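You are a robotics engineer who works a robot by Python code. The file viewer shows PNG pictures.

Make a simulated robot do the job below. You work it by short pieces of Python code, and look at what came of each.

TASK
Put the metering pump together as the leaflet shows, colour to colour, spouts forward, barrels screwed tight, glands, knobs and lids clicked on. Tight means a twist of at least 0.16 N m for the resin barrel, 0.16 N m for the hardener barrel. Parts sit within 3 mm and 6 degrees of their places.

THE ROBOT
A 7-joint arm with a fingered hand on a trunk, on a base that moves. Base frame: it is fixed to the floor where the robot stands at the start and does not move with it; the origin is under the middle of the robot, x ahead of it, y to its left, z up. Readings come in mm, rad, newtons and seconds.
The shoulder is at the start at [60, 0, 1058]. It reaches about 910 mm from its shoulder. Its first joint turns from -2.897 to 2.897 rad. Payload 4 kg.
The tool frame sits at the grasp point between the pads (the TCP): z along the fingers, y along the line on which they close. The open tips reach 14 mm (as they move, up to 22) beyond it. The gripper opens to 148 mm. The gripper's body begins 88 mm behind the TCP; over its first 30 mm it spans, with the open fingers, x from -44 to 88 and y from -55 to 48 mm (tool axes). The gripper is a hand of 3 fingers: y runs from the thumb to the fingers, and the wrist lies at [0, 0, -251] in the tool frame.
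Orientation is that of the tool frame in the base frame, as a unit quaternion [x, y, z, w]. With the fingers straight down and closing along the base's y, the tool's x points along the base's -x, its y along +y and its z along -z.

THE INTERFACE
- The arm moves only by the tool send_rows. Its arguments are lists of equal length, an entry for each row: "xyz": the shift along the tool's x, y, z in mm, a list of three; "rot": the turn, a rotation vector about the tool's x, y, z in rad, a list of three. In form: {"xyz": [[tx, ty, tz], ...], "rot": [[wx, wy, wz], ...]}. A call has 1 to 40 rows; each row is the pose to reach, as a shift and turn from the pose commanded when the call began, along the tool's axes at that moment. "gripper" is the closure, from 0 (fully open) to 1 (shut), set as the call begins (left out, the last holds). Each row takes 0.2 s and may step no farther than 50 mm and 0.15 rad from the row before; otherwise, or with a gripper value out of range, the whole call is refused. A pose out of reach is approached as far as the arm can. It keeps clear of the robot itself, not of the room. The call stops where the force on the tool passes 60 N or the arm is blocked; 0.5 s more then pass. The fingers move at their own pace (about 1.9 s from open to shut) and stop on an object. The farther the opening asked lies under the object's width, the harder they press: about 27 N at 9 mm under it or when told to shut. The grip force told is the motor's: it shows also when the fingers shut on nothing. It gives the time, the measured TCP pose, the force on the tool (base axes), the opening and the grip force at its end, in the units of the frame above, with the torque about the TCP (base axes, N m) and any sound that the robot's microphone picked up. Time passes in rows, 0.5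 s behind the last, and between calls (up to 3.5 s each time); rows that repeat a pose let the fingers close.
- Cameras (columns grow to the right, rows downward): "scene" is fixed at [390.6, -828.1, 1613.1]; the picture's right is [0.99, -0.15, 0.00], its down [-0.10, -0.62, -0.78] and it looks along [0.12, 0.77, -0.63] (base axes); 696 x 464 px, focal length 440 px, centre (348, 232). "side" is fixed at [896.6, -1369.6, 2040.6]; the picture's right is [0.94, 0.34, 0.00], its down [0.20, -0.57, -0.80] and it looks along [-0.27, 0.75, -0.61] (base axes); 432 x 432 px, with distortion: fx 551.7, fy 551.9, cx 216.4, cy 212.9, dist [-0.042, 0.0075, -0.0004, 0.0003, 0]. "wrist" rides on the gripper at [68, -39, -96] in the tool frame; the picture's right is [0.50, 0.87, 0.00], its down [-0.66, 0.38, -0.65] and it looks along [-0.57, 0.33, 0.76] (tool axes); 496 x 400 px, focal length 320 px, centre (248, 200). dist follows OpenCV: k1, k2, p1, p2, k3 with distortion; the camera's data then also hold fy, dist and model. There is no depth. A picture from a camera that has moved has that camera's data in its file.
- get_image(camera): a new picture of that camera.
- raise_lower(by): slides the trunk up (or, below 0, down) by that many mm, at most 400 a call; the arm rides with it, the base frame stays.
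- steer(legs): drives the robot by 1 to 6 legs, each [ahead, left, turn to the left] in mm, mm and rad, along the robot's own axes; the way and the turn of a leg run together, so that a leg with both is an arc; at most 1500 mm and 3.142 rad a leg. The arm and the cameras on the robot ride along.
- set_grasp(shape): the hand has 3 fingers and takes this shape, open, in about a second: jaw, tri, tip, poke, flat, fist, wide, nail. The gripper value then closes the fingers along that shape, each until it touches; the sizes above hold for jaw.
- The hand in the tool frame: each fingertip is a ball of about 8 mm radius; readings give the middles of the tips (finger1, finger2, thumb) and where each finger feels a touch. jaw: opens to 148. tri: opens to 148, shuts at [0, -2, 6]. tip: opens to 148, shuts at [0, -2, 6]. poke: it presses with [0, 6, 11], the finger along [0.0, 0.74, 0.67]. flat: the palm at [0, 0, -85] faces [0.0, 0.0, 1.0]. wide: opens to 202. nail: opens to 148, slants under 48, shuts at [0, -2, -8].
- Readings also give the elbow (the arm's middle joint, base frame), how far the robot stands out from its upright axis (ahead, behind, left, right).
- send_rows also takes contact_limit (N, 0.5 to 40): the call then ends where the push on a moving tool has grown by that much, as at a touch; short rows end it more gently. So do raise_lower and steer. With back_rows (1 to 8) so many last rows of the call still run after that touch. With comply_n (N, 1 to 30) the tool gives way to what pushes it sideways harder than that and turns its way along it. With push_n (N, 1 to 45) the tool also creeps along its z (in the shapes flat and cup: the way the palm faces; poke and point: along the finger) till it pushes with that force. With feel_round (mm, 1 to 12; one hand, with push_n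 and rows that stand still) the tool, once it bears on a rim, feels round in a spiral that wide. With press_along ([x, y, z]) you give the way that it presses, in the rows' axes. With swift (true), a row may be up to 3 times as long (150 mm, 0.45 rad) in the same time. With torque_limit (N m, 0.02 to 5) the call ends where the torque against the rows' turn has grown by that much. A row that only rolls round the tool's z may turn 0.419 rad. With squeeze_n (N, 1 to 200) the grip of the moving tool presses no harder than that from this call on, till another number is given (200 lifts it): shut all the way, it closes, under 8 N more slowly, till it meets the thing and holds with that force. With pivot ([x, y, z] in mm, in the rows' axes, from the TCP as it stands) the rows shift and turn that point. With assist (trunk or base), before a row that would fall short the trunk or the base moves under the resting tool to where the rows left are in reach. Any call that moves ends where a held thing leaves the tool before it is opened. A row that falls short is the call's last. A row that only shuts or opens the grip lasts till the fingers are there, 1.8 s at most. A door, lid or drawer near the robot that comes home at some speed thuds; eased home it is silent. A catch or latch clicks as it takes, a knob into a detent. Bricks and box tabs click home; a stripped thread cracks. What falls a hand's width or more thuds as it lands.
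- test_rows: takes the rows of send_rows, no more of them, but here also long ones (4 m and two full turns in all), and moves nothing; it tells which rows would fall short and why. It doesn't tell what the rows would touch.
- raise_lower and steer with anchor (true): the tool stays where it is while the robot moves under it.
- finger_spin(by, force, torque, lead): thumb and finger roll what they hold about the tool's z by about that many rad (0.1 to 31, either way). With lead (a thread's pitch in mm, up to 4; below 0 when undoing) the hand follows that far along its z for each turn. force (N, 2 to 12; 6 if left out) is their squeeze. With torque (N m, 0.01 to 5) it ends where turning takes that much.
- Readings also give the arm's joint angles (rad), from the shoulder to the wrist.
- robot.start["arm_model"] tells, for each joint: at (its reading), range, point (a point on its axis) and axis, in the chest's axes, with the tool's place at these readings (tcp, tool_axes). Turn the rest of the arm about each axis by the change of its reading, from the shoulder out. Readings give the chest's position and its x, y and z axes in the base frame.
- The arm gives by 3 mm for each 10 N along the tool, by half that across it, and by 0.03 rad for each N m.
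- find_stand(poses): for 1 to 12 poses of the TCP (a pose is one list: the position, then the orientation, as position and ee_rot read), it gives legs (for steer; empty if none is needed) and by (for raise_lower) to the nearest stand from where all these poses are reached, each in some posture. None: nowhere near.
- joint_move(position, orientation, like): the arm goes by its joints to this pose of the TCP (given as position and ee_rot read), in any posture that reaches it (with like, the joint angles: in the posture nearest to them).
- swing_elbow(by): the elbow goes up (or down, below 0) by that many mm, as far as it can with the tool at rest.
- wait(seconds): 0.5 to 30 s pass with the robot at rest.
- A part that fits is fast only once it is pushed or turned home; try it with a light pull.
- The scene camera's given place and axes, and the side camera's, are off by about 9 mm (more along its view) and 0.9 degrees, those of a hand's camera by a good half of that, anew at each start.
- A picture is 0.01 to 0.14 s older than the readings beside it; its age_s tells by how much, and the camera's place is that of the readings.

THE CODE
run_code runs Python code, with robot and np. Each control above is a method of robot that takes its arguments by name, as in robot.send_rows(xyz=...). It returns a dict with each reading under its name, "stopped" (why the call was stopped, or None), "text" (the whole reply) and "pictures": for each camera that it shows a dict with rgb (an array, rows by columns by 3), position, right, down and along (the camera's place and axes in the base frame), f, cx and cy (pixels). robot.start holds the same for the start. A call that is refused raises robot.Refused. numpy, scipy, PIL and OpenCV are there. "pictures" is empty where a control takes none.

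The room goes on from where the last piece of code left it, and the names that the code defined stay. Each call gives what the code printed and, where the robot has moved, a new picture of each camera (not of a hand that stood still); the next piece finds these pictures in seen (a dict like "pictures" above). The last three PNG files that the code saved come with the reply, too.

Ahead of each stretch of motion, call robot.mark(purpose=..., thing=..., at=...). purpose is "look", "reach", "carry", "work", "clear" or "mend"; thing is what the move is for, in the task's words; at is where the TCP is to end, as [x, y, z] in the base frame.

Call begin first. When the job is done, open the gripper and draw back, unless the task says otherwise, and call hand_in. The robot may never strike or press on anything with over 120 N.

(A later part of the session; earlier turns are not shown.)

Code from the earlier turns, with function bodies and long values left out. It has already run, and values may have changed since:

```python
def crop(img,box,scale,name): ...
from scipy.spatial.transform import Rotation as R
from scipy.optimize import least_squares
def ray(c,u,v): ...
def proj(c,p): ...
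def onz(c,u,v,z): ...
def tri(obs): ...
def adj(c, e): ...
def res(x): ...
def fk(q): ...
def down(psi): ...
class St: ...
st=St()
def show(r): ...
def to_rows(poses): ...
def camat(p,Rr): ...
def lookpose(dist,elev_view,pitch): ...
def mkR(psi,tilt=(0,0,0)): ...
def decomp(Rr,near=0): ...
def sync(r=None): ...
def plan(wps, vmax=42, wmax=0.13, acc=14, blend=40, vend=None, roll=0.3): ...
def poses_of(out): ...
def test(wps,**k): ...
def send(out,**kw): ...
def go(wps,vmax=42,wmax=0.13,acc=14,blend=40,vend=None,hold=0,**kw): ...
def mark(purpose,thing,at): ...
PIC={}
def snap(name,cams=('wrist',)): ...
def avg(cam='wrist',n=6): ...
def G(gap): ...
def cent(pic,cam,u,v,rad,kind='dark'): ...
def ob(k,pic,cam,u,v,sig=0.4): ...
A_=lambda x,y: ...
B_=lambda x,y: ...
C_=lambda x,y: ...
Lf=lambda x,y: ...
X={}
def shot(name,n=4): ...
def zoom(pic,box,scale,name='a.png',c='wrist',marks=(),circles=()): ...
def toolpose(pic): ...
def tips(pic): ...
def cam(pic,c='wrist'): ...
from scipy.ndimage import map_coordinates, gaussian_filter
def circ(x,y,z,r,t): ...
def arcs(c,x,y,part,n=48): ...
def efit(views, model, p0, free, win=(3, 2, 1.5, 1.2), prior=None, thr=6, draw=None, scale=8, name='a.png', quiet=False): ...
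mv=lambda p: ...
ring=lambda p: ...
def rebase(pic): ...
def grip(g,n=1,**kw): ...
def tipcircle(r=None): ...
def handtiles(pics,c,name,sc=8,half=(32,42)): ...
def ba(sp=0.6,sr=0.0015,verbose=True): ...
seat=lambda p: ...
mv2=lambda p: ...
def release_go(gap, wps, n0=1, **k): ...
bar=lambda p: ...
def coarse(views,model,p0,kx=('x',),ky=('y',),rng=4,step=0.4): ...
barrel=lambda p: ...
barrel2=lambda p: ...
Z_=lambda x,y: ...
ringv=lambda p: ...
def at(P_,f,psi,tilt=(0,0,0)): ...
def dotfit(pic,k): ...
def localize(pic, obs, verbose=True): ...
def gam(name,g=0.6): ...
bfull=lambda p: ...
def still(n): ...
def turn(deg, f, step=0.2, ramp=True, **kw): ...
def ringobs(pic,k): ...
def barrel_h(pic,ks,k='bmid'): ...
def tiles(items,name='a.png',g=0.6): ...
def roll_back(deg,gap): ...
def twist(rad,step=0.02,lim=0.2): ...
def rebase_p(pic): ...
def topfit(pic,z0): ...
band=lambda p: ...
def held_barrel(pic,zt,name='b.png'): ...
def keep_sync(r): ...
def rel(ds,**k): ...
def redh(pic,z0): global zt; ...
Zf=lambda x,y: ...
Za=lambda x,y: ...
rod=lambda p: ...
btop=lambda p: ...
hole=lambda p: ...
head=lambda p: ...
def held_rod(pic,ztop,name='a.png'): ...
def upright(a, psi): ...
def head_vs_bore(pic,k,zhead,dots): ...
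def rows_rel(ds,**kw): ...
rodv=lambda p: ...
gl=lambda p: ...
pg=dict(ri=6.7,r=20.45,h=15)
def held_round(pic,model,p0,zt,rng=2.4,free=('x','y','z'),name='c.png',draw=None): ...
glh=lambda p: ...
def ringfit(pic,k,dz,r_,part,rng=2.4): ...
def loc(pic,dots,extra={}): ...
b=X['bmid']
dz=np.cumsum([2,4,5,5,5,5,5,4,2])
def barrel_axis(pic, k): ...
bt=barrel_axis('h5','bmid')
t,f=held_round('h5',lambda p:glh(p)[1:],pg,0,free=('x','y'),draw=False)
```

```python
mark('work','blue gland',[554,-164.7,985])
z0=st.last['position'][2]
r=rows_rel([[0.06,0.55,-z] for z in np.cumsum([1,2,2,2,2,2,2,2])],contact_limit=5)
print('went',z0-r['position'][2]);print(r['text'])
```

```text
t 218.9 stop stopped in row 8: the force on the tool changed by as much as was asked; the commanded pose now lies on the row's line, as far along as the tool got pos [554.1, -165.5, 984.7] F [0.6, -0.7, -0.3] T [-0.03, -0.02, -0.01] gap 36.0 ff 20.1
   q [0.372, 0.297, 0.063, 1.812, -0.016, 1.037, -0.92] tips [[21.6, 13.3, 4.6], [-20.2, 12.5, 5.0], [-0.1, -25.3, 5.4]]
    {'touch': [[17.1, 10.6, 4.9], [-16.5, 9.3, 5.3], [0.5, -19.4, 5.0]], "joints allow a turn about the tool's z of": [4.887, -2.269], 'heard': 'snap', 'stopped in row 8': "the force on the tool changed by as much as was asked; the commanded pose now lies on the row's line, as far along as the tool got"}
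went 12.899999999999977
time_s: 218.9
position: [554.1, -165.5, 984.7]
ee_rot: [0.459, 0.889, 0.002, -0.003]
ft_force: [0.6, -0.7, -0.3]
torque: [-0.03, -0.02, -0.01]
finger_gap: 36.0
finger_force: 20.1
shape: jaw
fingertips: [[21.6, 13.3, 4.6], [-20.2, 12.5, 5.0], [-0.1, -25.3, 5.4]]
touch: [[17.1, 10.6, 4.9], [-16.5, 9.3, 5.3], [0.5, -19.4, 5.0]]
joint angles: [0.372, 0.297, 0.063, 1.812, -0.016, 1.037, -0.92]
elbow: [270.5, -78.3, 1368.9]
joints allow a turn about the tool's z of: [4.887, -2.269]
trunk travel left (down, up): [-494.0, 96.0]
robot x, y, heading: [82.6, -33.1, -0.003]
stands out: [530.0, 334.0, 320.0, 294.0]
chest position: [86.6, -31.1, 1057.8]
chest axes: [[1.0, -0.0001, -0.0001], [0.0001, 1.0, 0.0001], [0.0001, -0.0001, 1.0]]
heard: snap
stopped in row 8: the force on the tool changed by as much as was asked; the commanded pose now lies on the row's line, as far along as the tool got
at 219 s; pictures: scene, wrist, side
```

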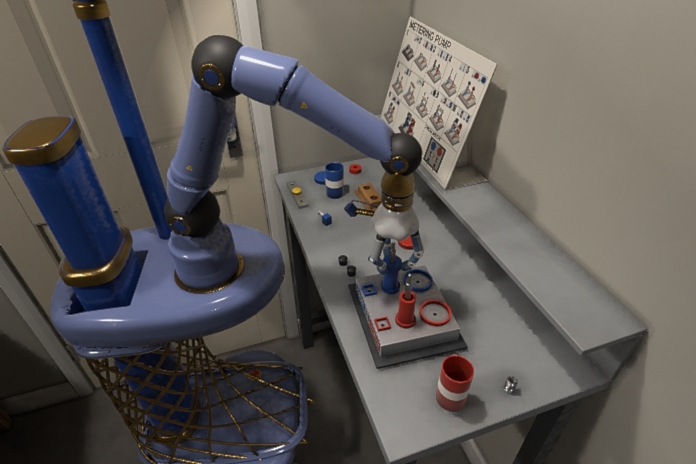

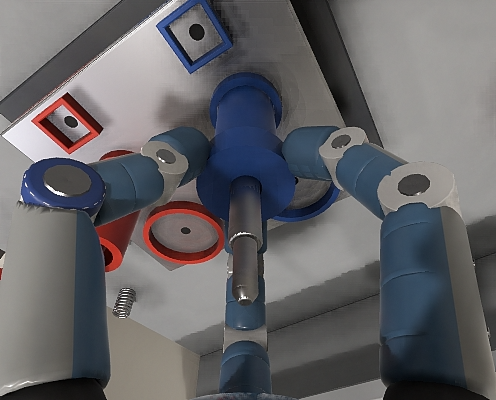

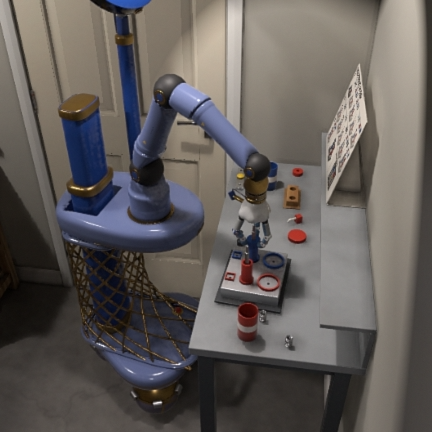

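```python
def press(depth=3.0,lim=8,step=0.75):
    n=int(np.ceil(depth/step));z0=st.last['position'][2]
    r=rows_rel([[0,0,-step*(i+1)] for i in range(n)],contact_limit=lim);print('  press went',round(z0-r['position'][2],1));return r
def pull(height=3.0,lim=2.5,step=0.5):
    n=int(np.ceil(height/step));z0=st.last['position'][2]
    r=rows_rel([[0,0,step*(i+1)] for i in range(n)],contact_limit=lim);print('  pull went',round(r['position'][2]-z0,1));return r
r=press(3,7)
r=pull(4,3)
shot('h6');loc('h6',('rsq','bsq'));t,f=held_round('h6',lambda p:glh(p)[1:],pg,0,draw=False)
```

```text
t 220.6 stop stopped in row 4: the force on the tool changed by as much as was asked; the commanded pose now lies on the row's line, as far along as the tool got pos [554.3, -165.4, 984.4] F [-0.1, -0.6, 1.4] T [-0.05, 0.0, 0.04] gap 36.1 ff 19.8
   q [0.372, 0.298, 0.063, 1.812, -0.016, 1.037, -0.92] tips [[21.6, 13.3, 4.6], [-20.2, 12.5, 5.0], [-0.1, -25.3, 5.4]]
    {'touch': [[15.8, 11.5, 4.8], [-17.3, 8.8, 5.0], [0.3, -20.0, 5.1]], "joints allow a turn about the tool's z of": [4.887, -2.269], 'stopped in row 4': "the force on the tool changed by as much as was asked; the commanded pose now lies on the row's line, as far along as the tool got"}
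  press went 0.3
t 221.8 stop stopped in row 4: the force on the tool changed by as much as was asked; the commanded pose now lies on the row's line, as far along as the tool got pos [554.1, -165.3, 984.8] F [2.1, -1.8, -1.9] T [-0.05, 0.0, 0.03] gap 36.1 ff 20.5
   q [0.372, 0.297, 0.063, 1.813, -0.016, 1.037, -0.922] tips [[21.6, 13.3, 4.6], [-20.2, 12.5, 5.0], [-0.1, -25.3, 5.4]]
    {'touch': [[16.7, 11.2, 5.0], [-18.1, 8.8, 5.3], [-0.6, -20.4, 6.0]], "joints allow a turn about the tool's z of": [4.887, -2.269], 'stopped in row 4': "the force on the tool changed by as much as was asked; the commanded pose now lies on the row's line, as far along as the tool got"}
  pull went 0.4
h6 PE [ 0.23  0.59 -0.2  -0.78 -0.85  0.62] res [-0.11  0.01  0.12  0.02] tool [ 554.36 -164.8   985.23]
h6 held top in tool [-0.15 -0.14 -0.45] world [ 554.33 -165.01  985.68]
at 222 s; pictures: scene, wrist, side
```

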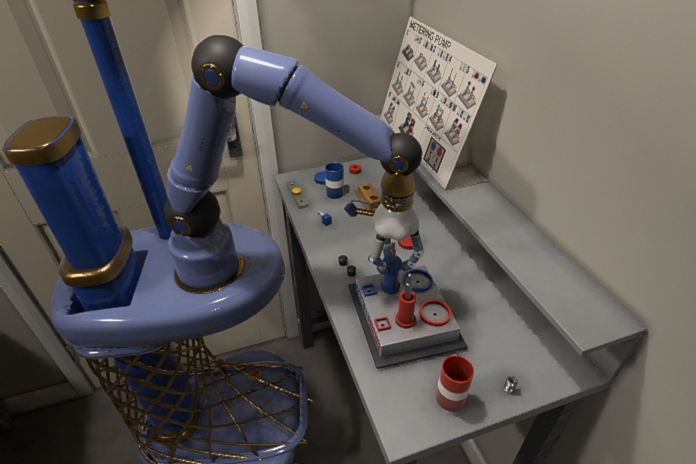

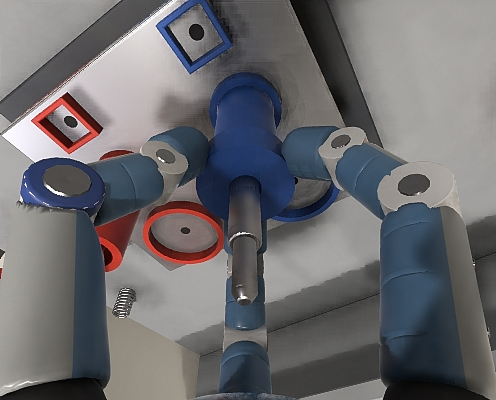

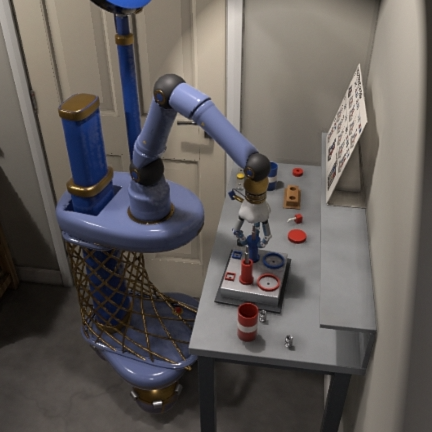

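```python
zoom('g1',(250,0,496,400),3,'a.png');gam('a.png',.7)
zoom('h6',(230,60,420,220),7,'b.png','scene');gam('b.png',.7)
zoom('h6',(200,100,380,230),7,'c.png','side');gam('c.png',.7)
```

```text
at 222 s; pictures: a.png, b.png, c.png
```

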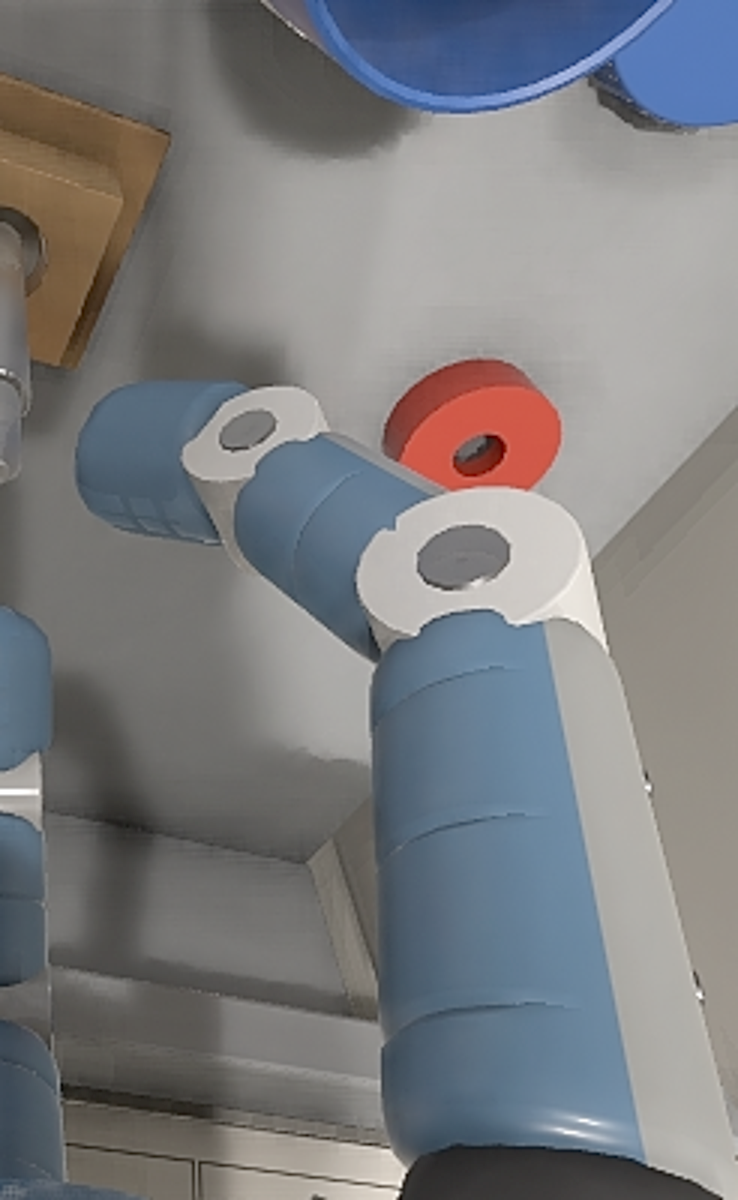

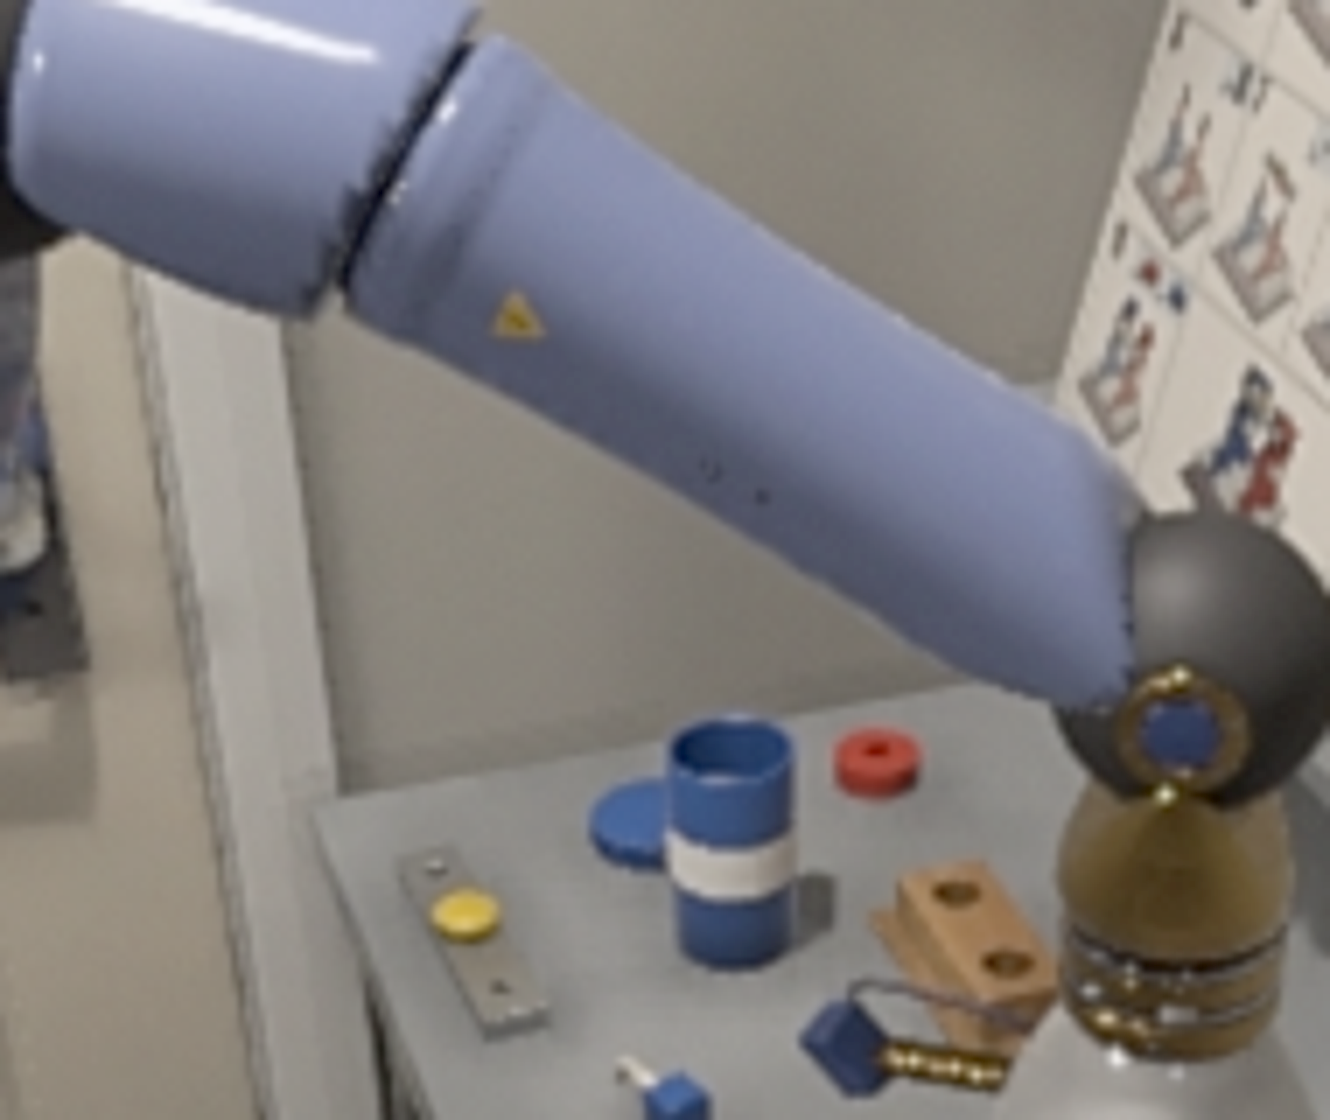

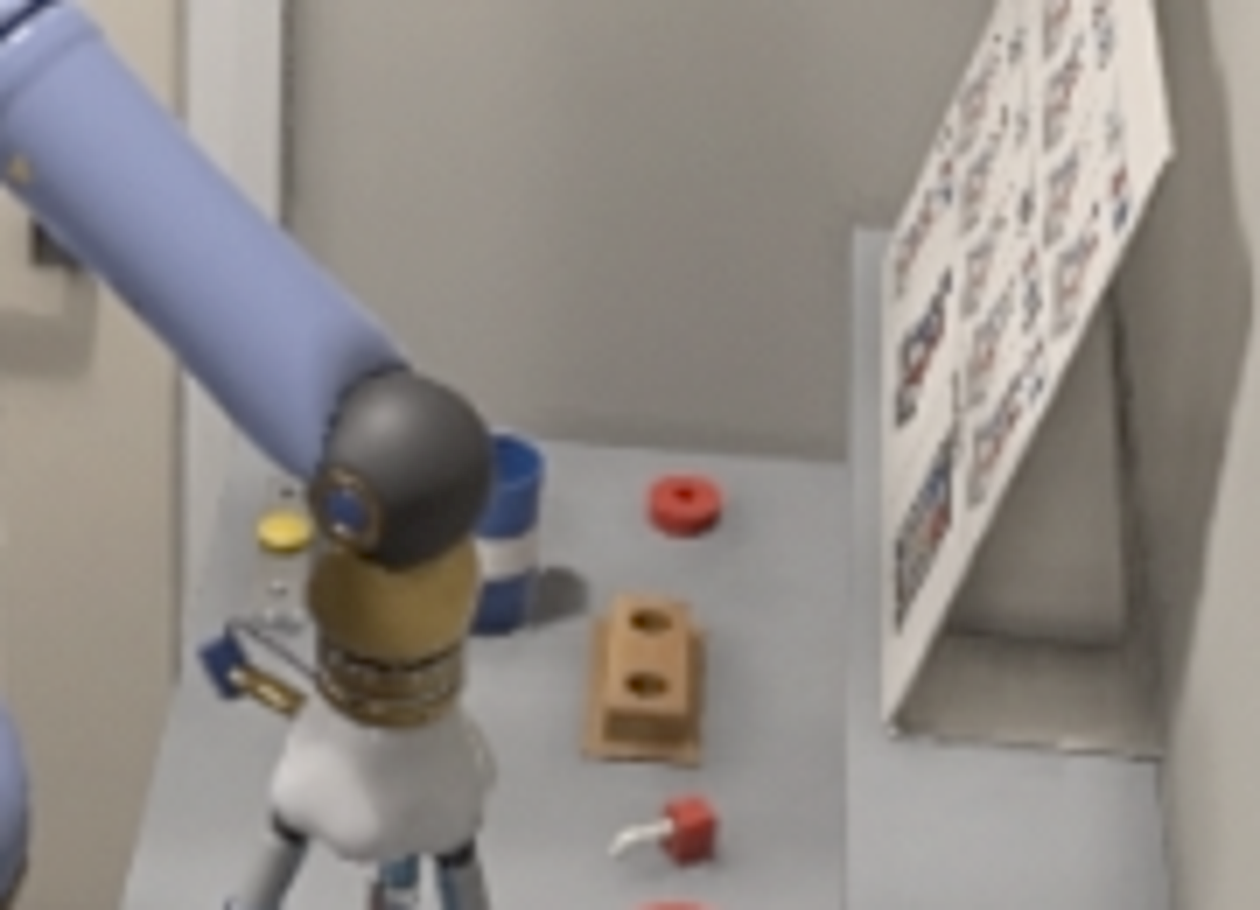

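```python
Sc,Dc=cam('h6','scene'),cam('h6','side')
def vplane(c,uvs):
    o_,d=ray(c,*uvs[0]);_,d2=ray(c,*uvs[1]);h=d[:2]/np.linalg.norm(d[:2]);h2=d2[:2]/np.linalg.norm(d2[:2]);return o_[:2],(h+h2)/2
o1,h1=vplane(Sc,[(230+285/7,60+330/7),(230+338/7,60+790/7)]);o2,h2=vplane(Dc,[(200+282/7,100),(200+282/7,100+220/7)])
t_=np.linalg.solve(np.c_[h1,-h2],o2-o1);door=o1+t_[0]*h1;print('door frame edge',door)
e1=onz(Sc,230+315/7,60+810/7,860);e2=onz(Sc,230+960/7,60+688/7,860);print('bench left edge',e1,e2,onz(cam('g1'),250+738/3,405/3,860),onz(cam('g1'),250+595/3,560/3,860),onz(cam('g1'),250+310/3,862/3,860))
sh1=tri([(Sc,370+3/6,5+670/6),(Dc,200+855/7,100+230/7)]);sh2=tri([(Sc,582,351),(Dc,180+702/5,145+900/5)]);print(sh1,sh2)
u=(sh1[0]-sh2[0])[:2];u/=np.linalg.norm(u);nrm=np.array([u[1],-u[0]]);print(np.degrees(np.arctan2(nrm[1],nrm[0])),'shelf',nrm@sh1[0][:2])
for k in('rgland','rlid','spring1','spring2','rspout'): print(k,X[k],'to shelf',nrm@(sh1[0]-X[k])[:2],'to bench end',u@(e2-X[k])[:2],'to door frame',u@(door-X[k][:2]))
print('blid',onz(Sc,230+645/7,60+815/7,871))
```

```text
door frame edge [307.57 441.27]
bench left edge [296.28 415.41 860.  ] [607.39 483.14 860.  ] [513.63 467.24 860.  ] [568.79 479.57 860.  ] [735.22 514.18 860.  ]
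(array([ 617.31,  491.45, 1005.97]), [0.012349787992035543, 0.012349787992186357]) (array([ 810.37, -437.91, 1004.12]), [0.8291193961964191, 0.8291193961961869])
11.735566437267485 shelf 704.3637360489831
rgland [555.79 405.19 875.02] to shelf 77.78169845021307 to bench end 65.82073136719215 to door frame 85.80192601996664
rlid [645.94  32.   871.38] to shelf 65.419441912558 to bench end 449.55459869716293 to door frame 469.5357933499374
spring1 [ 642.13 -347.1   890.65] to shelf 146.25983916723845 to bench end 819.9520352406954 to door frame 839.9332298934698
spring2 [ 732.95 -404.1   886.18] to shelf 68.92885217919577 to bench end 894.2367179585625 to door frame 914.217912611337
rspout [629.78 115.63 886.37] to shelf 64.23512454105996 to bench end 364.3862440555196 to door frame 384.3674387082941
blid [445.51 371.5  871.  ]
at 222 s; pictures: none, as the robot has not moved
```

```python
v=X['rgland'];p=st.p.copy()
mark('clear','blue gland',[p[0],p[1],1070])
r=grip(G(52));sync()
mark('reach','red gland',[v[0],v[1],875.5])
wp=[([p[0],p[1],1080],-55,(0,0,0)),([540,200,1060],10),([v[0]-4,v[1]-4,1030],30),([v[0],v[1],905],30)]
test(wp,blend=[16,80,50],vend=5)
r=go(wp,blend=[16,80,50],vend=5,wmax=0.145)
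shot('i1');tp,Rr=toolpose('i1');print(tp,decomp(Rr))
q=coarse(['i1'],gl,dict(pg,x=v[0],y=v[1],z=875),rng=4);q=efit(['i1'],gl,q,['x','y','z'],win=(2,1.5,1.2))
print(np.array([q['x'],q['y'],q['z']])-tp)
```

```text
t 223.0 stop None pos [553.1, -164.7, 984.3] F [-0.1, 0.3, -0.4] T [-0.01, -0.01, -0.01] gap 52.8 ff 0.0
   q [0.374, 0.295, 0.063, 1.813, -0.014, 1.04, -0.922] tips [[29.4, 16.8, 6.4], [-30.5, 17.0, 6.2], [-0.3, -34.5, 5.8]]
    {'mean force': [0.92, -0.63, -0.02], "joints allow a turn about the tool's z of": [4.887, -2.269]}
22 every row is in reach
fingertips at the last pose, as now bent (base frame): [[527.0, 406.0, 899.0], [578.0, 435.0, 899.0], [577.0, 376.0, 899.0]]
t 227.8 stop None pos [560.1, 406.3, 905.2] F [0.2, -0.3, 0.2] T [-0.01, 0.0, -0.03] gap 52.1 ff 0.1
   q [-0.586, 0.949, 0.48, 1.031, -0.412, 1.246, -1.073] tips [[29.4, 16.8, 6.4], [-28.1, 16.9, 6.3], [-0.3, -34.5, 5.8]]
    {"joints allow a turn about the tool's z of": [4.538, -2.094]}
[560.92 406.36 905.81] (np.float64(29.87442246418203), array([-0., -0., -0.]))
{'x': 556.98, 'y': 405.24, 'z': 875.56} n 115 med 0.11
[ -3.95  -1.12 -30.26]
at 228 s; pictures: scene, wrist, side, a.png
```

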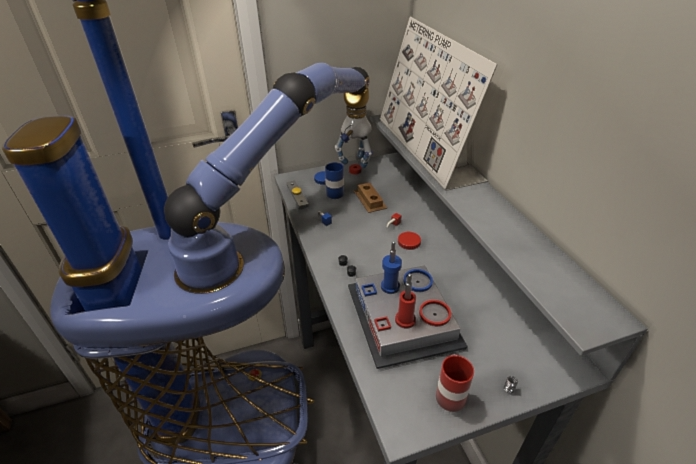

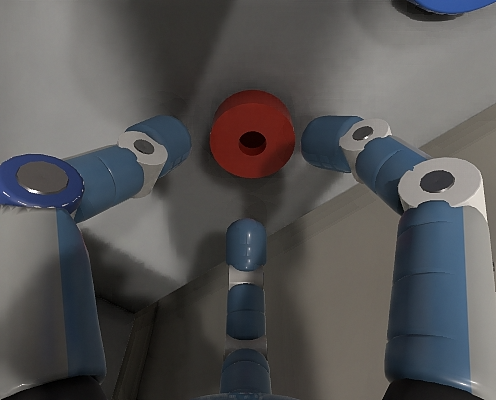

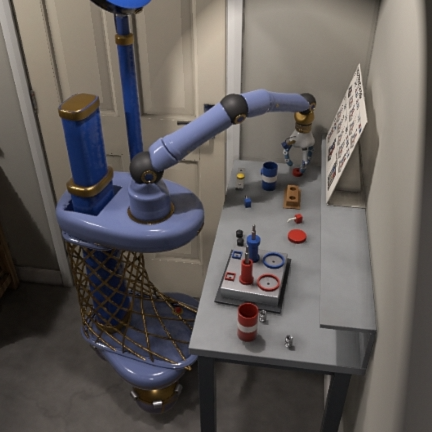

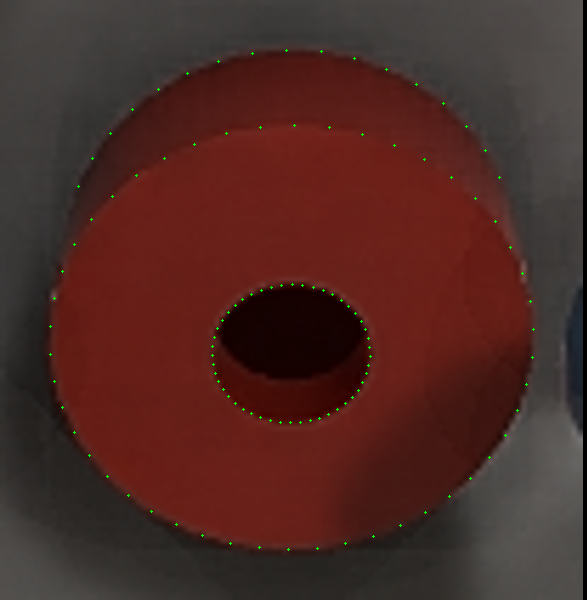

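```python
st.psi-=0.43;st.R=mkR(st.psi,st.tilt);rebase_p('i1');d=np.array([q['x'],q['y'],q['z']])-tp
r=rel([[d[0],d[1],-14],[d[0],d[1],d[2]+0.7]],vmax=14,acc=7,vend=3,blend=6)
r=grip(1.0,squeeze_n=20)
shot('i2');t,f=held_round('i2',glh,pg,0)
ok=33<r['finger_gap']<43 and all(t is not None for t in r.get('touch',[None]))
if ok:
    b=X['rmid'];st.p=(toolpose('i2')[0]+r['position'])/2;p=st.p.copy()
    mark('carry','red gland',[b[0],b[1],985])
    r=go([([p[0],p[1],930],),([p[0]-8,p[1]-30,1045],28),([b[0]-8,b[1]+220,1080],-5),([b[0],b[1],1080],-25),([b[0],b[1],1060],)],blend=[20,60,60,14],vend=3)
    shot('i3');loc('i3',('rsq','bsq','bbig'))
    bt=ringfit('i3','rmid',70,(11,15.95),((-120,120),(-140,140)));print('barrel top',bt)
    t,f=held_round('i3',glh,pg,-f[2]);print('need',bt-t)
    zoom('i3',(215,70,280,135),14,circles=[(*bt,11),(*bt,16),(bt[0],bt[1],1014.7,6),(bt[0],bt[1],1014.7,4.0)]);gam('a.png',.8)
```

```text
t 229.1 stop None pos [556.8, 405.1, 874.5] F [-0.2, 0.7, 1.0] T [0.01, 0.01, 0.01] gap 52.2 ff 0.0
   q [-0.583, 0.972, 0.469, 1.087, -0.421, 1.171, -1.056] tips [[29.4, 16.8, 6.4], [-28.1, 16.9, 6.3], [-0.3, -34.5, 5.8]]
    {'touch': [[28.1, 17.3, 14.8], [-29.7, 17.2, 14.7], None], "joints allow a turn about the tool's z of": [4.538, -2.094]}
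t 230.4 stop None pos [556.5, 405.2, 874.2] F [-0.4, 0.0, 1.2] T [-0.04, -0.04, -0.03] gap 36.5 ff 19.8
   q [-0.585, 0.97, 0.469, 1.089, -0.422, 1.169, -1.056] tips [[22.4, 13.3, 5.1], [-22.5, 12.9, 4.6], [0.3, -24.8, 4.8]]
    {'mean force': [0.14, 0.21, 0.66], 'touch': [[17.1, 10.9, 5.0], [-18.7, 10.5, 4.9], [0.2, -18.7, 4.2]], "joints allow a turn about the tool's z of": [4.538, -2.094]}
i2 held top in tool [-0.2   1.12 -0.82] world [556.89 405.67 876.26]
t 235.5 stop None pos [565.4, -258.8, 1062.5] F [0.2, -0.1, -0.1] T [-0.01, 0.02, -0.02] gap 36.4 ff 20.4
   q [0.532, 0.363, 0.045, 1.464, -0.017, 1.311, -1.62] tips [[21.6, 11.6, 4.4], [-20.9, 12.7, 5.0], [0.3, -24.8, 4.8]]
    {'touch': [[16.7, 9.9, 5.3], [-17.5, 10.7, 5.1], [0.0, -19.5, 4.7]], "joints allow a turn about the tool's z of": [4.887, -1.571]}
i3 PE [-0.33  0.39  0.64 -2.2  -1.98  0.55] res [-0.09  0.11] tool [ 566.71 -259.83 1063.4 ]
barrel top [ 566.95 -261.    978.9 ]
i3 held top in tool [-0.48  1.21 -0.8 ] world [ 567.65 -258.93 1064.2 ]
need [ -0.69  -2.07 -85.3 ]
at 235 s; pictures: scene, wrist, side, c.png, a.png
```

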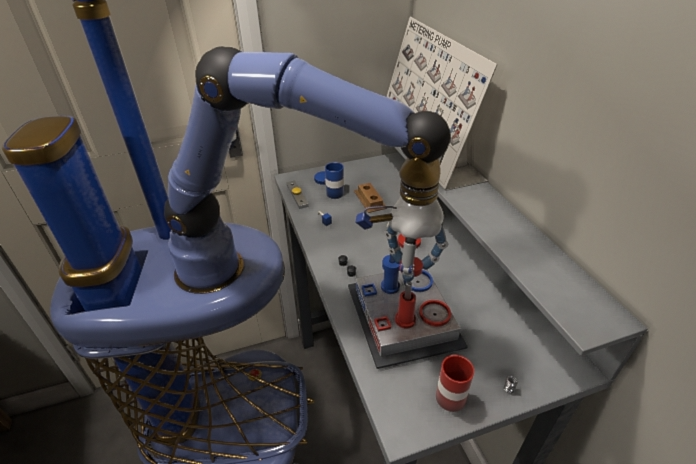

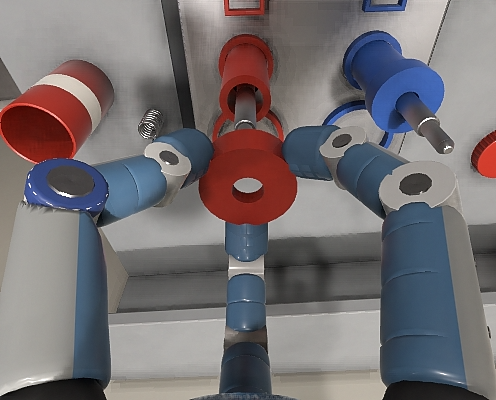

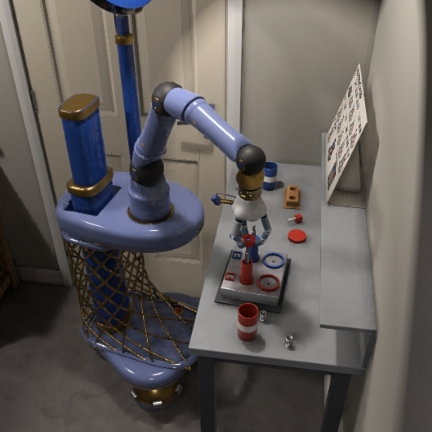

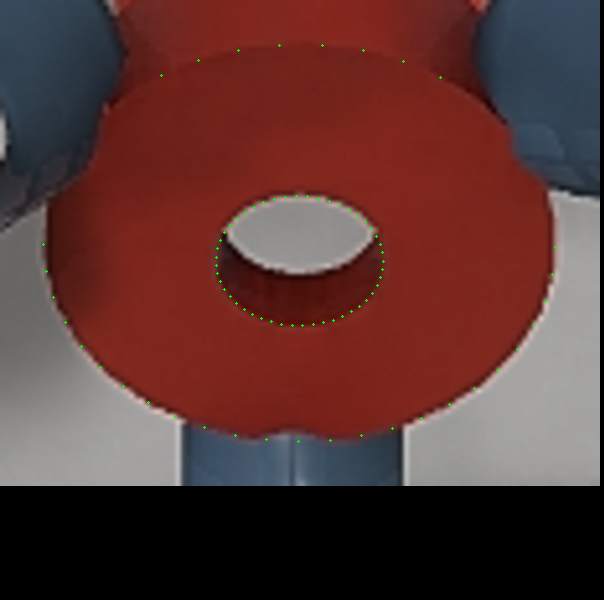

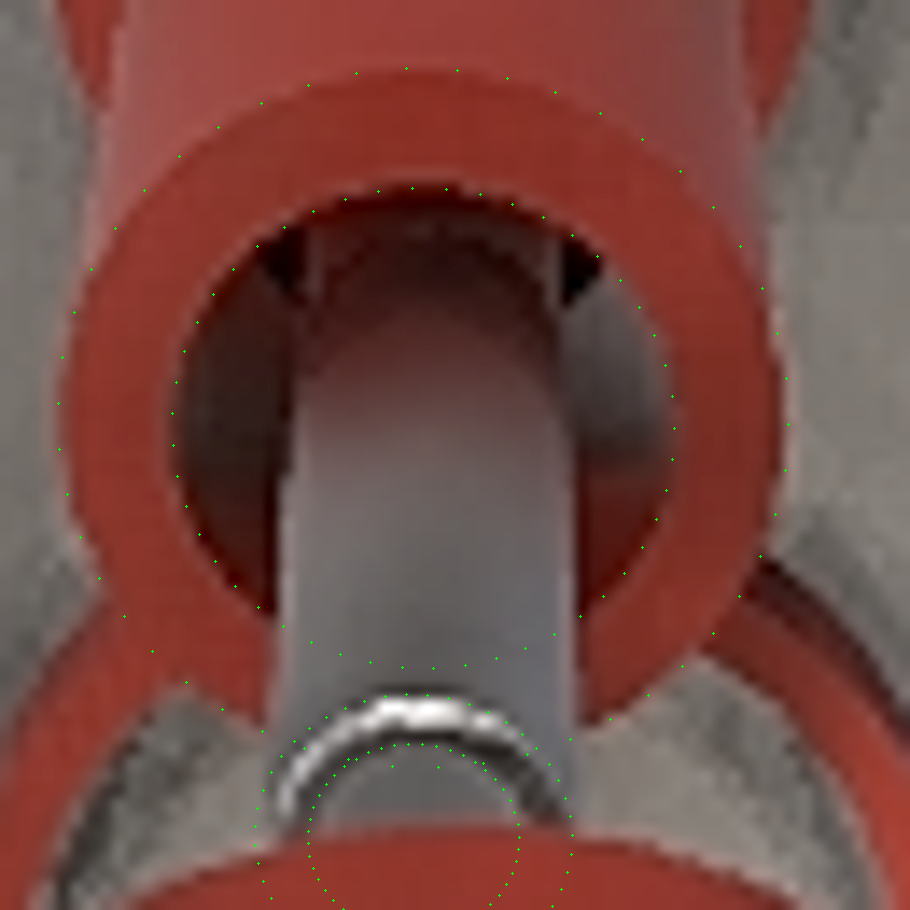

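```python
dz=np.cumsum([2,4,5,5,5,5,5,5,3,2])
r=rows_rel([[-0.7,-1.85,-z] for z in dz],contact_limit=2.5)
def stud_in_hole(pic,zf):
    tp,Rr=toolpose(pic);t,f=held_round(pic,lambda p:glh(p)[1:],pg,zf,free=('x','y'),draw=False)
    zoom(pic,(205,140,290,235),10,circles=[(*t,6.7),(t[0],t[1],1036.8,2.2),(t[0],t[1],t[2],4.0)]);gam('a.png',.7);return t
shot('i4');loc('i4',('rsq','bsq'));t=stud_in_hole('i4',0.8)
print('need',barrel_axis('i4','rmid')-t,ringfit('i4','rmid',70,(15.95,),((-70,70),))-t)
```

```text
t 238.3 stop stopped in row 10: the force on the tool changed by as much as was asked; the commanded pose now lies on the row's line, as far along as the tool got pos [564.9, -262.2, 1021.6] F [0.5, 0.4, 0.7] T [-0.02, 0.0, -0.02] gap 36.5 ff 19.7
   q [0.538, 0.391, 0.044, 1.552, -0.017, 1.196, -1.627] tips [[22.4, 13.1, 5.8], [-21.9, 12.8, 5.0], [0.3, -24.8, 4.8]]
    {'touch': [[16.9, 9.2, 5.8], [-17.9, 8.8, 5.2], [0.0, -18.7, 4.9]], "joints allow a turn about the tool's z of": [5.411, -1.571], 'stopped in row 10': "the force on the tool changed by as much as was asked; the commanded pose now lies on the row's line, as far along as the tool got"}
i4 PE [ 0.08 -0.16 -0.18  0.13  0.07  0.  ] res [] tool [ 565.22 -262.28 1021.55]
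i4 held top in tool [-0.55  1.41 -0.8 ] world [ 566.31 -261.24 1022.35]
need [ -0.94   0.85 -43.46] [ -0.83   0.98 -43.46]
at 238 s; pictures: scene, wrist, side, a.png
```

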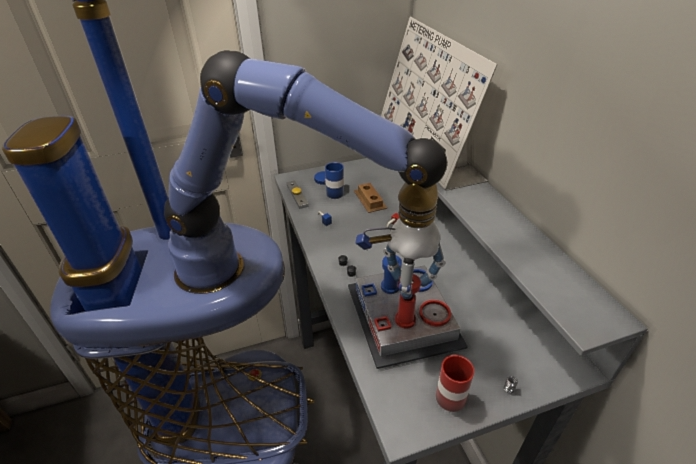

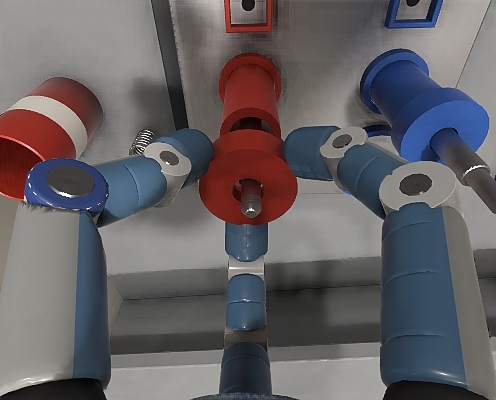

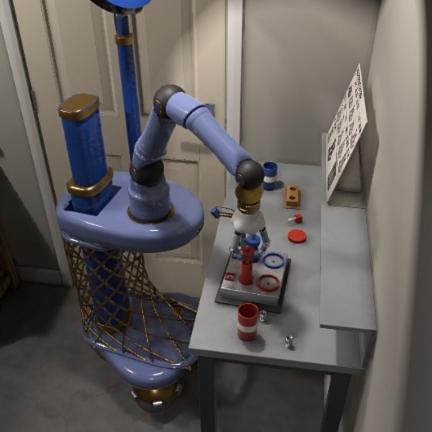

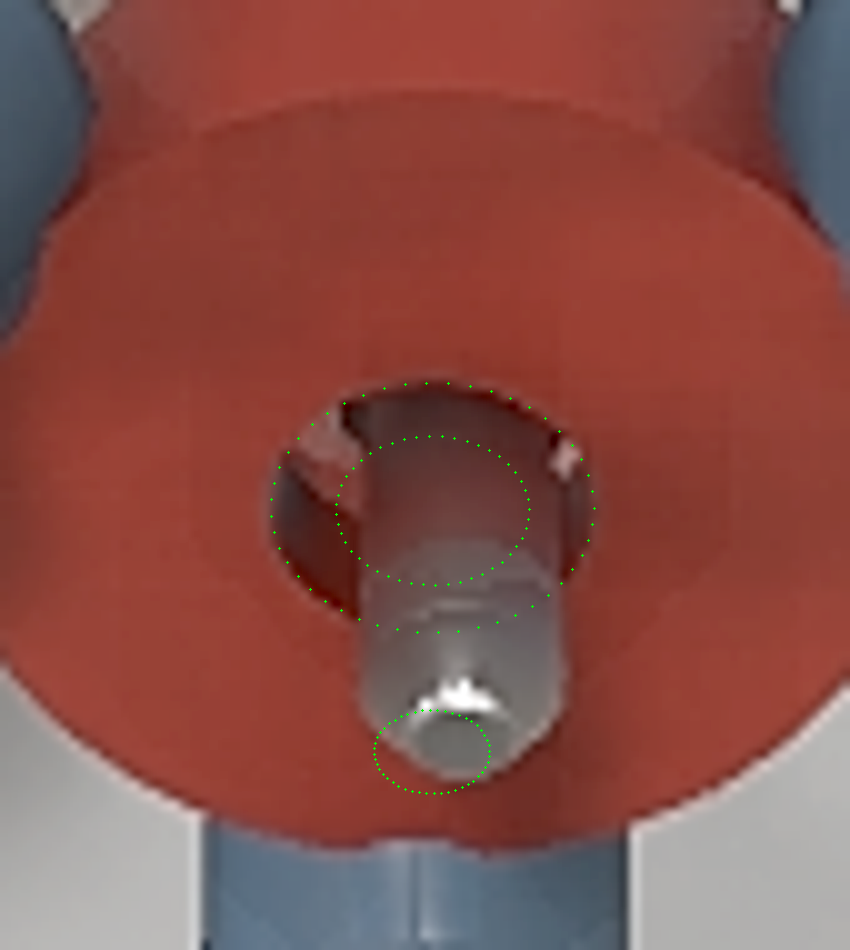

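```python
dx,dy=-0.85,1.05
r=rows_rel([[dx*.6,dy*.6,0.8],[dx,dy,0.5]]+[[dx,dy,-z] for z in np.cumsum([1.5,2.5,3.5,4.5,5,4,2.5,1])],contact_limit=2.5)
shot('i5');loc('i5',('rsq','bsq'))
bt=barrel_axis('i5','rmid');t,f=held_round('i5',lambda p:glh(p)[1:],pg,0.8,free=('x','y'),draw=False);print('axis',bt,'need',bt-t)
zoom('i5',(180,60,320,250),5,circles=[(*t,20.45),(*bt,16)]);gam('a.png',.7)
```

```text
t 240.7 stop None pos [565.3, -261.7, 997.2] F [0.8, -0.4, -1.2] T [-0.02, -0.03, 0.02] gap 36.5 ff 20.2
   q [0.536, 0.412, 0.044, 1.6, -0.019, 1.126, -1.623] tips [[22.4, 13.1, 5.8], [-21.9, 12.8, 5.0], [0.3, -24.8, 4.8]]
    {'touch': [[16.9, 10.2, 5.3], [-18.1, 9.7, 5.0], [-0.4, -19.1, 5.1]], "joints allow a turn about the tool's z of": [5.411, -1.571]}
i5 PE [ 0.36 -0.2  -0.53  0.51  0.48  0.49] res [ 0.03 -0.02] tool [ 565.07 -261.17  996.69]
i5 held top in tool [-0.5   1.37 -0.8 ] world [ 566.1  -260.13  997.49]
axis [ 565.32 -260.2   978.9 ] need [ -0.78  -0.06 -18.59]
at 241 s; pictures: scene, wrist, side, a.png
```

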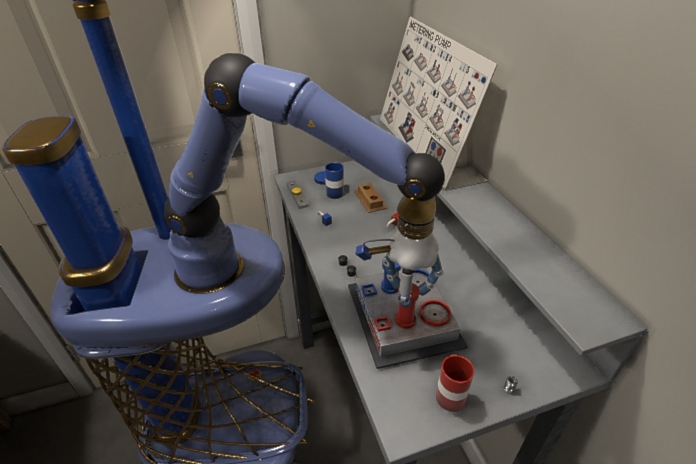

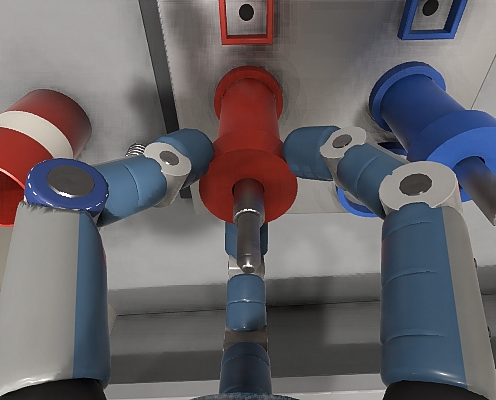

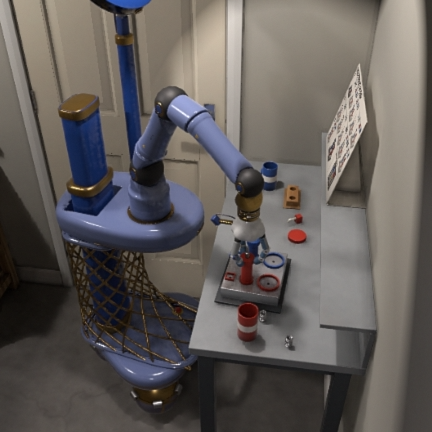

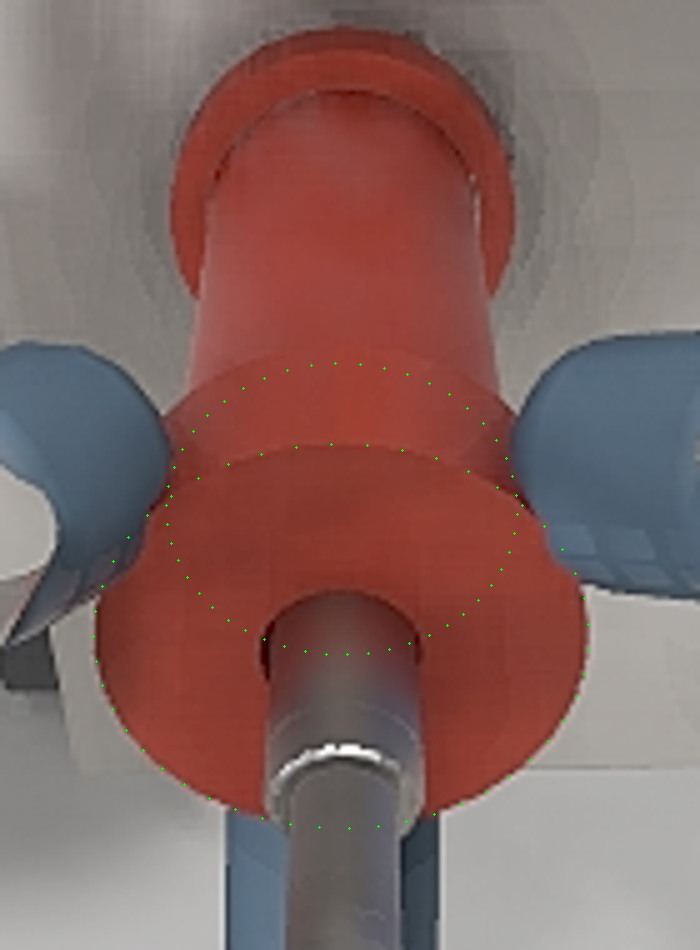

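```python
mark('work','red gland',[565,-261,984])
z0=st.last['position'][2]
r=rows_rel([[-0.7,0,-z] for z in np.cumsum([0.8,2,2,2,2,2,2,2])],contact_limit=7)
print('went',z0-r['position'][2],r.get('heard'))
if r.get('heard')=='snap':
    r=pull(4,3)
    shot('i6');loc('i6',('rsq','bsq'));t,f=held_round('i6',lambda p:glh(p)[1:],pg,0.8,draw=False)
```

```text
t 242.5 stop stopped in row 7: the force on the tool changed by as much as was asked; the commanded pose now lies on the row's line, as far along as the tool got pos [562.6, -260.8, 990.0] F [-0.4, -1.2, 3.6] T [-0.02, -0.04, -0.02] gap 36.6 ff 20.0
   q [0.538, 0.412, 0.044, 1.618, -0.019, 1.107, -1.623] tips [[22.4, 13.1, 5.8], [-21.1, 12.9, 5.3], [0.3, -24.8, 4.8]]
    {'touch': [[18.7, 9.7, 5.8], [-16.5, 10.1, 5.0], [0.0, -19.1, 5.0]], "joints allow a turn about the tool's z of": [5.411, -2.094], 'stopped in row 7': "the force on the tool changed by as much as was asked; the commanded pose now lies on the row's line, as far along as the tool got"}
went 7.2000000000000455 None
at 243 s; pictures: scene, wrist, side
```

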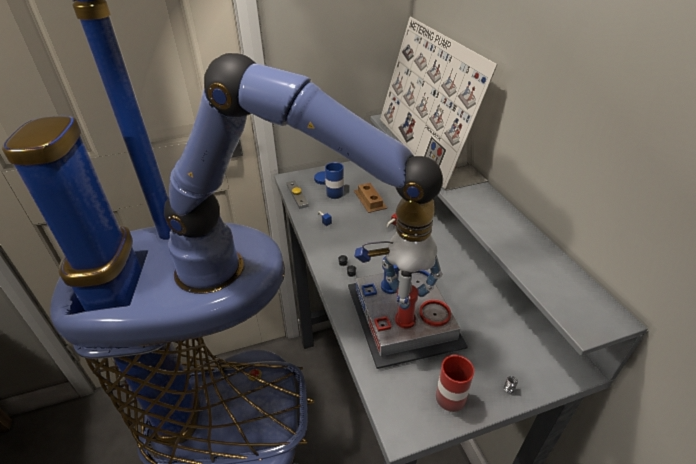

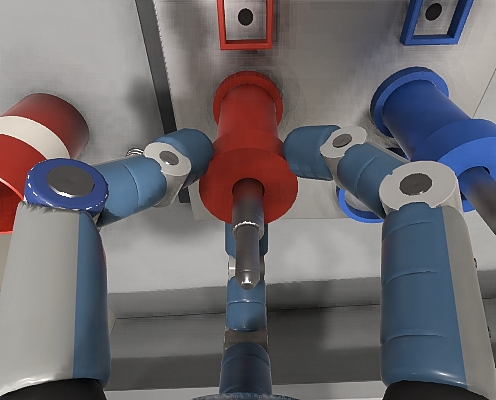

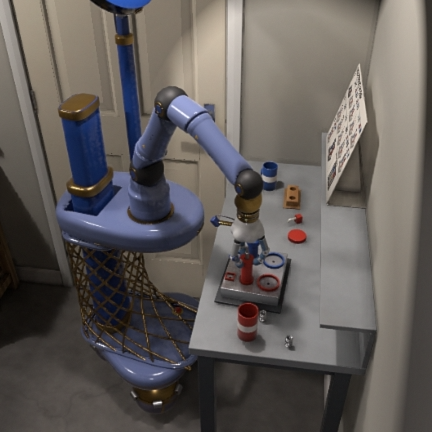

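```python
shot('i6');loc('i6',('rsq','bsq'))
bt=barrel_axis('i6','rmid');t,f=held_round('i6',lambda p:glh(p)[1:],pg,0.8,draw=False);print('axis',bt,'need',bt-t)
def disc3(pic,rr,parts,c0,hs=0):
    # free circle (centre and normal) against picture edges
    c=cam(pic);im=PIC[pic]['wrist']['rgb'].astype(float);x=np.r_[c0,0,0.]
    a0=np.arctan2(c['position'][1]-c0[1],c['position'][0]-c0[0])
    def pts_(x,t,r_,dz): return x[:3]+R.from_rotvec([x[3],x[4],0]).apply(np.c_[r_*np.cos(t),r_*np.sin(t),np.full(len(t),dz)])
    for w in(2.5,1.5,1.2):
        D=[]
        for r_,dz,(a,b_) in parts:
            t=a0+np.radians(np.arange(a,b_+1,5.));U=proj(c,pts_(x,t,r_,dz));T=proj(c,pts_(x,t+1e-3,r_,dz))-U;N=np.c_[T[:,1],-T[:,0]];N/=np.linalg.norm(N,axis=1)[:,None];ss=np.arange(-w,w+.01,.1)
            def smp(d):
                Q=U[:,None]+N[:,None]*(ss+d)[None,:,None]-.5
                return np.stack([map_coordinates(im[...,k],[Q[...,1],Q[...,0]],order=1,mode='nearest') for k in range(3)],-1)
            g=np.linalg.norm(smp(.6)-smp(-.6),axis=-1);i=g.argmax(1);gm=g.max(1);ww=np.clip(g-.7*gm[:,None],0,None)*(np.abs(ss[None]-ss[i][:,None])<1.01);off=(ww*ss).sum(1)/(ww.sum(1)+1e-9)
            ok=(gm>5)&(i>0)&(i<len(ss)-1);D.append((t[ok],r_,dz,(U+N*off[:,None])[ok],N[ok]))
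        o=least_squares(lambda x:np.concatenate([((proj(c,pts_(x,t,r_,dz))-E)*N).sum(1) for t,r_,dz,E,N in D if len(t)]),x,loss='cauchy',f_scale=.35,x_scale=[1,1,1,.02,.02]);x=o.x
    return x[:3],np.degrees(x[3:]),np.median(np.abs(o.fun))
GP=[(20.45,0,(-30,30)),(20.45,0,(85,155)),(20.45,0,(205,275)),(6.7,0,(-60,60)),(20.45,-15,(-35,35))]
for pic in('i3','i5','i6'):
    tp,Rr=toolpose(pic);c_,tl_,m_=disc3(pic,20.45,GP,tp+Rr.apply([-.5,1.3,-.8]));print(pic,c_,c_-tp,tl_,m_)
tiles([(p_,'wrist',(185,60,315,250),5) for p_ in('i5','i6')],g=.7)
tiles([('i6','side',(228,245,268,295),16),('i6','scene',(385,270,430,330),13)],'b.png',g=.7)
```

```text
i6 PE [-0.37  0.56  0.28 -0.8  -0.07  0.39] res [-0.12  0.04  0.09  0.05] tool [ 563.7  -260.97  991.62]
i6 held top in tool [ 0.6  0.7 -2.2] world [ 563.44 -260.08  993.82]
axis [ 565.39 -260.16  978.9 ] need [  1.95  -0.08 -14.92]
i3 [ 567.78 -258.91 1063.95] [1.07 0.91 0.54] [ 0.12 -0.5 ] 0.148393617845973
i5 [ 566.16 -260.13  997.32] [1.09 1.04 0.64] [-0.14 -0.12] 0.1260519991107934
i6 [ 564.33 -259.89  992.79] [0.63 1.08 1.17] [-0.47 -1.83] 0.12504576040892512
at 243 s; pictures: a.png, b.png
```

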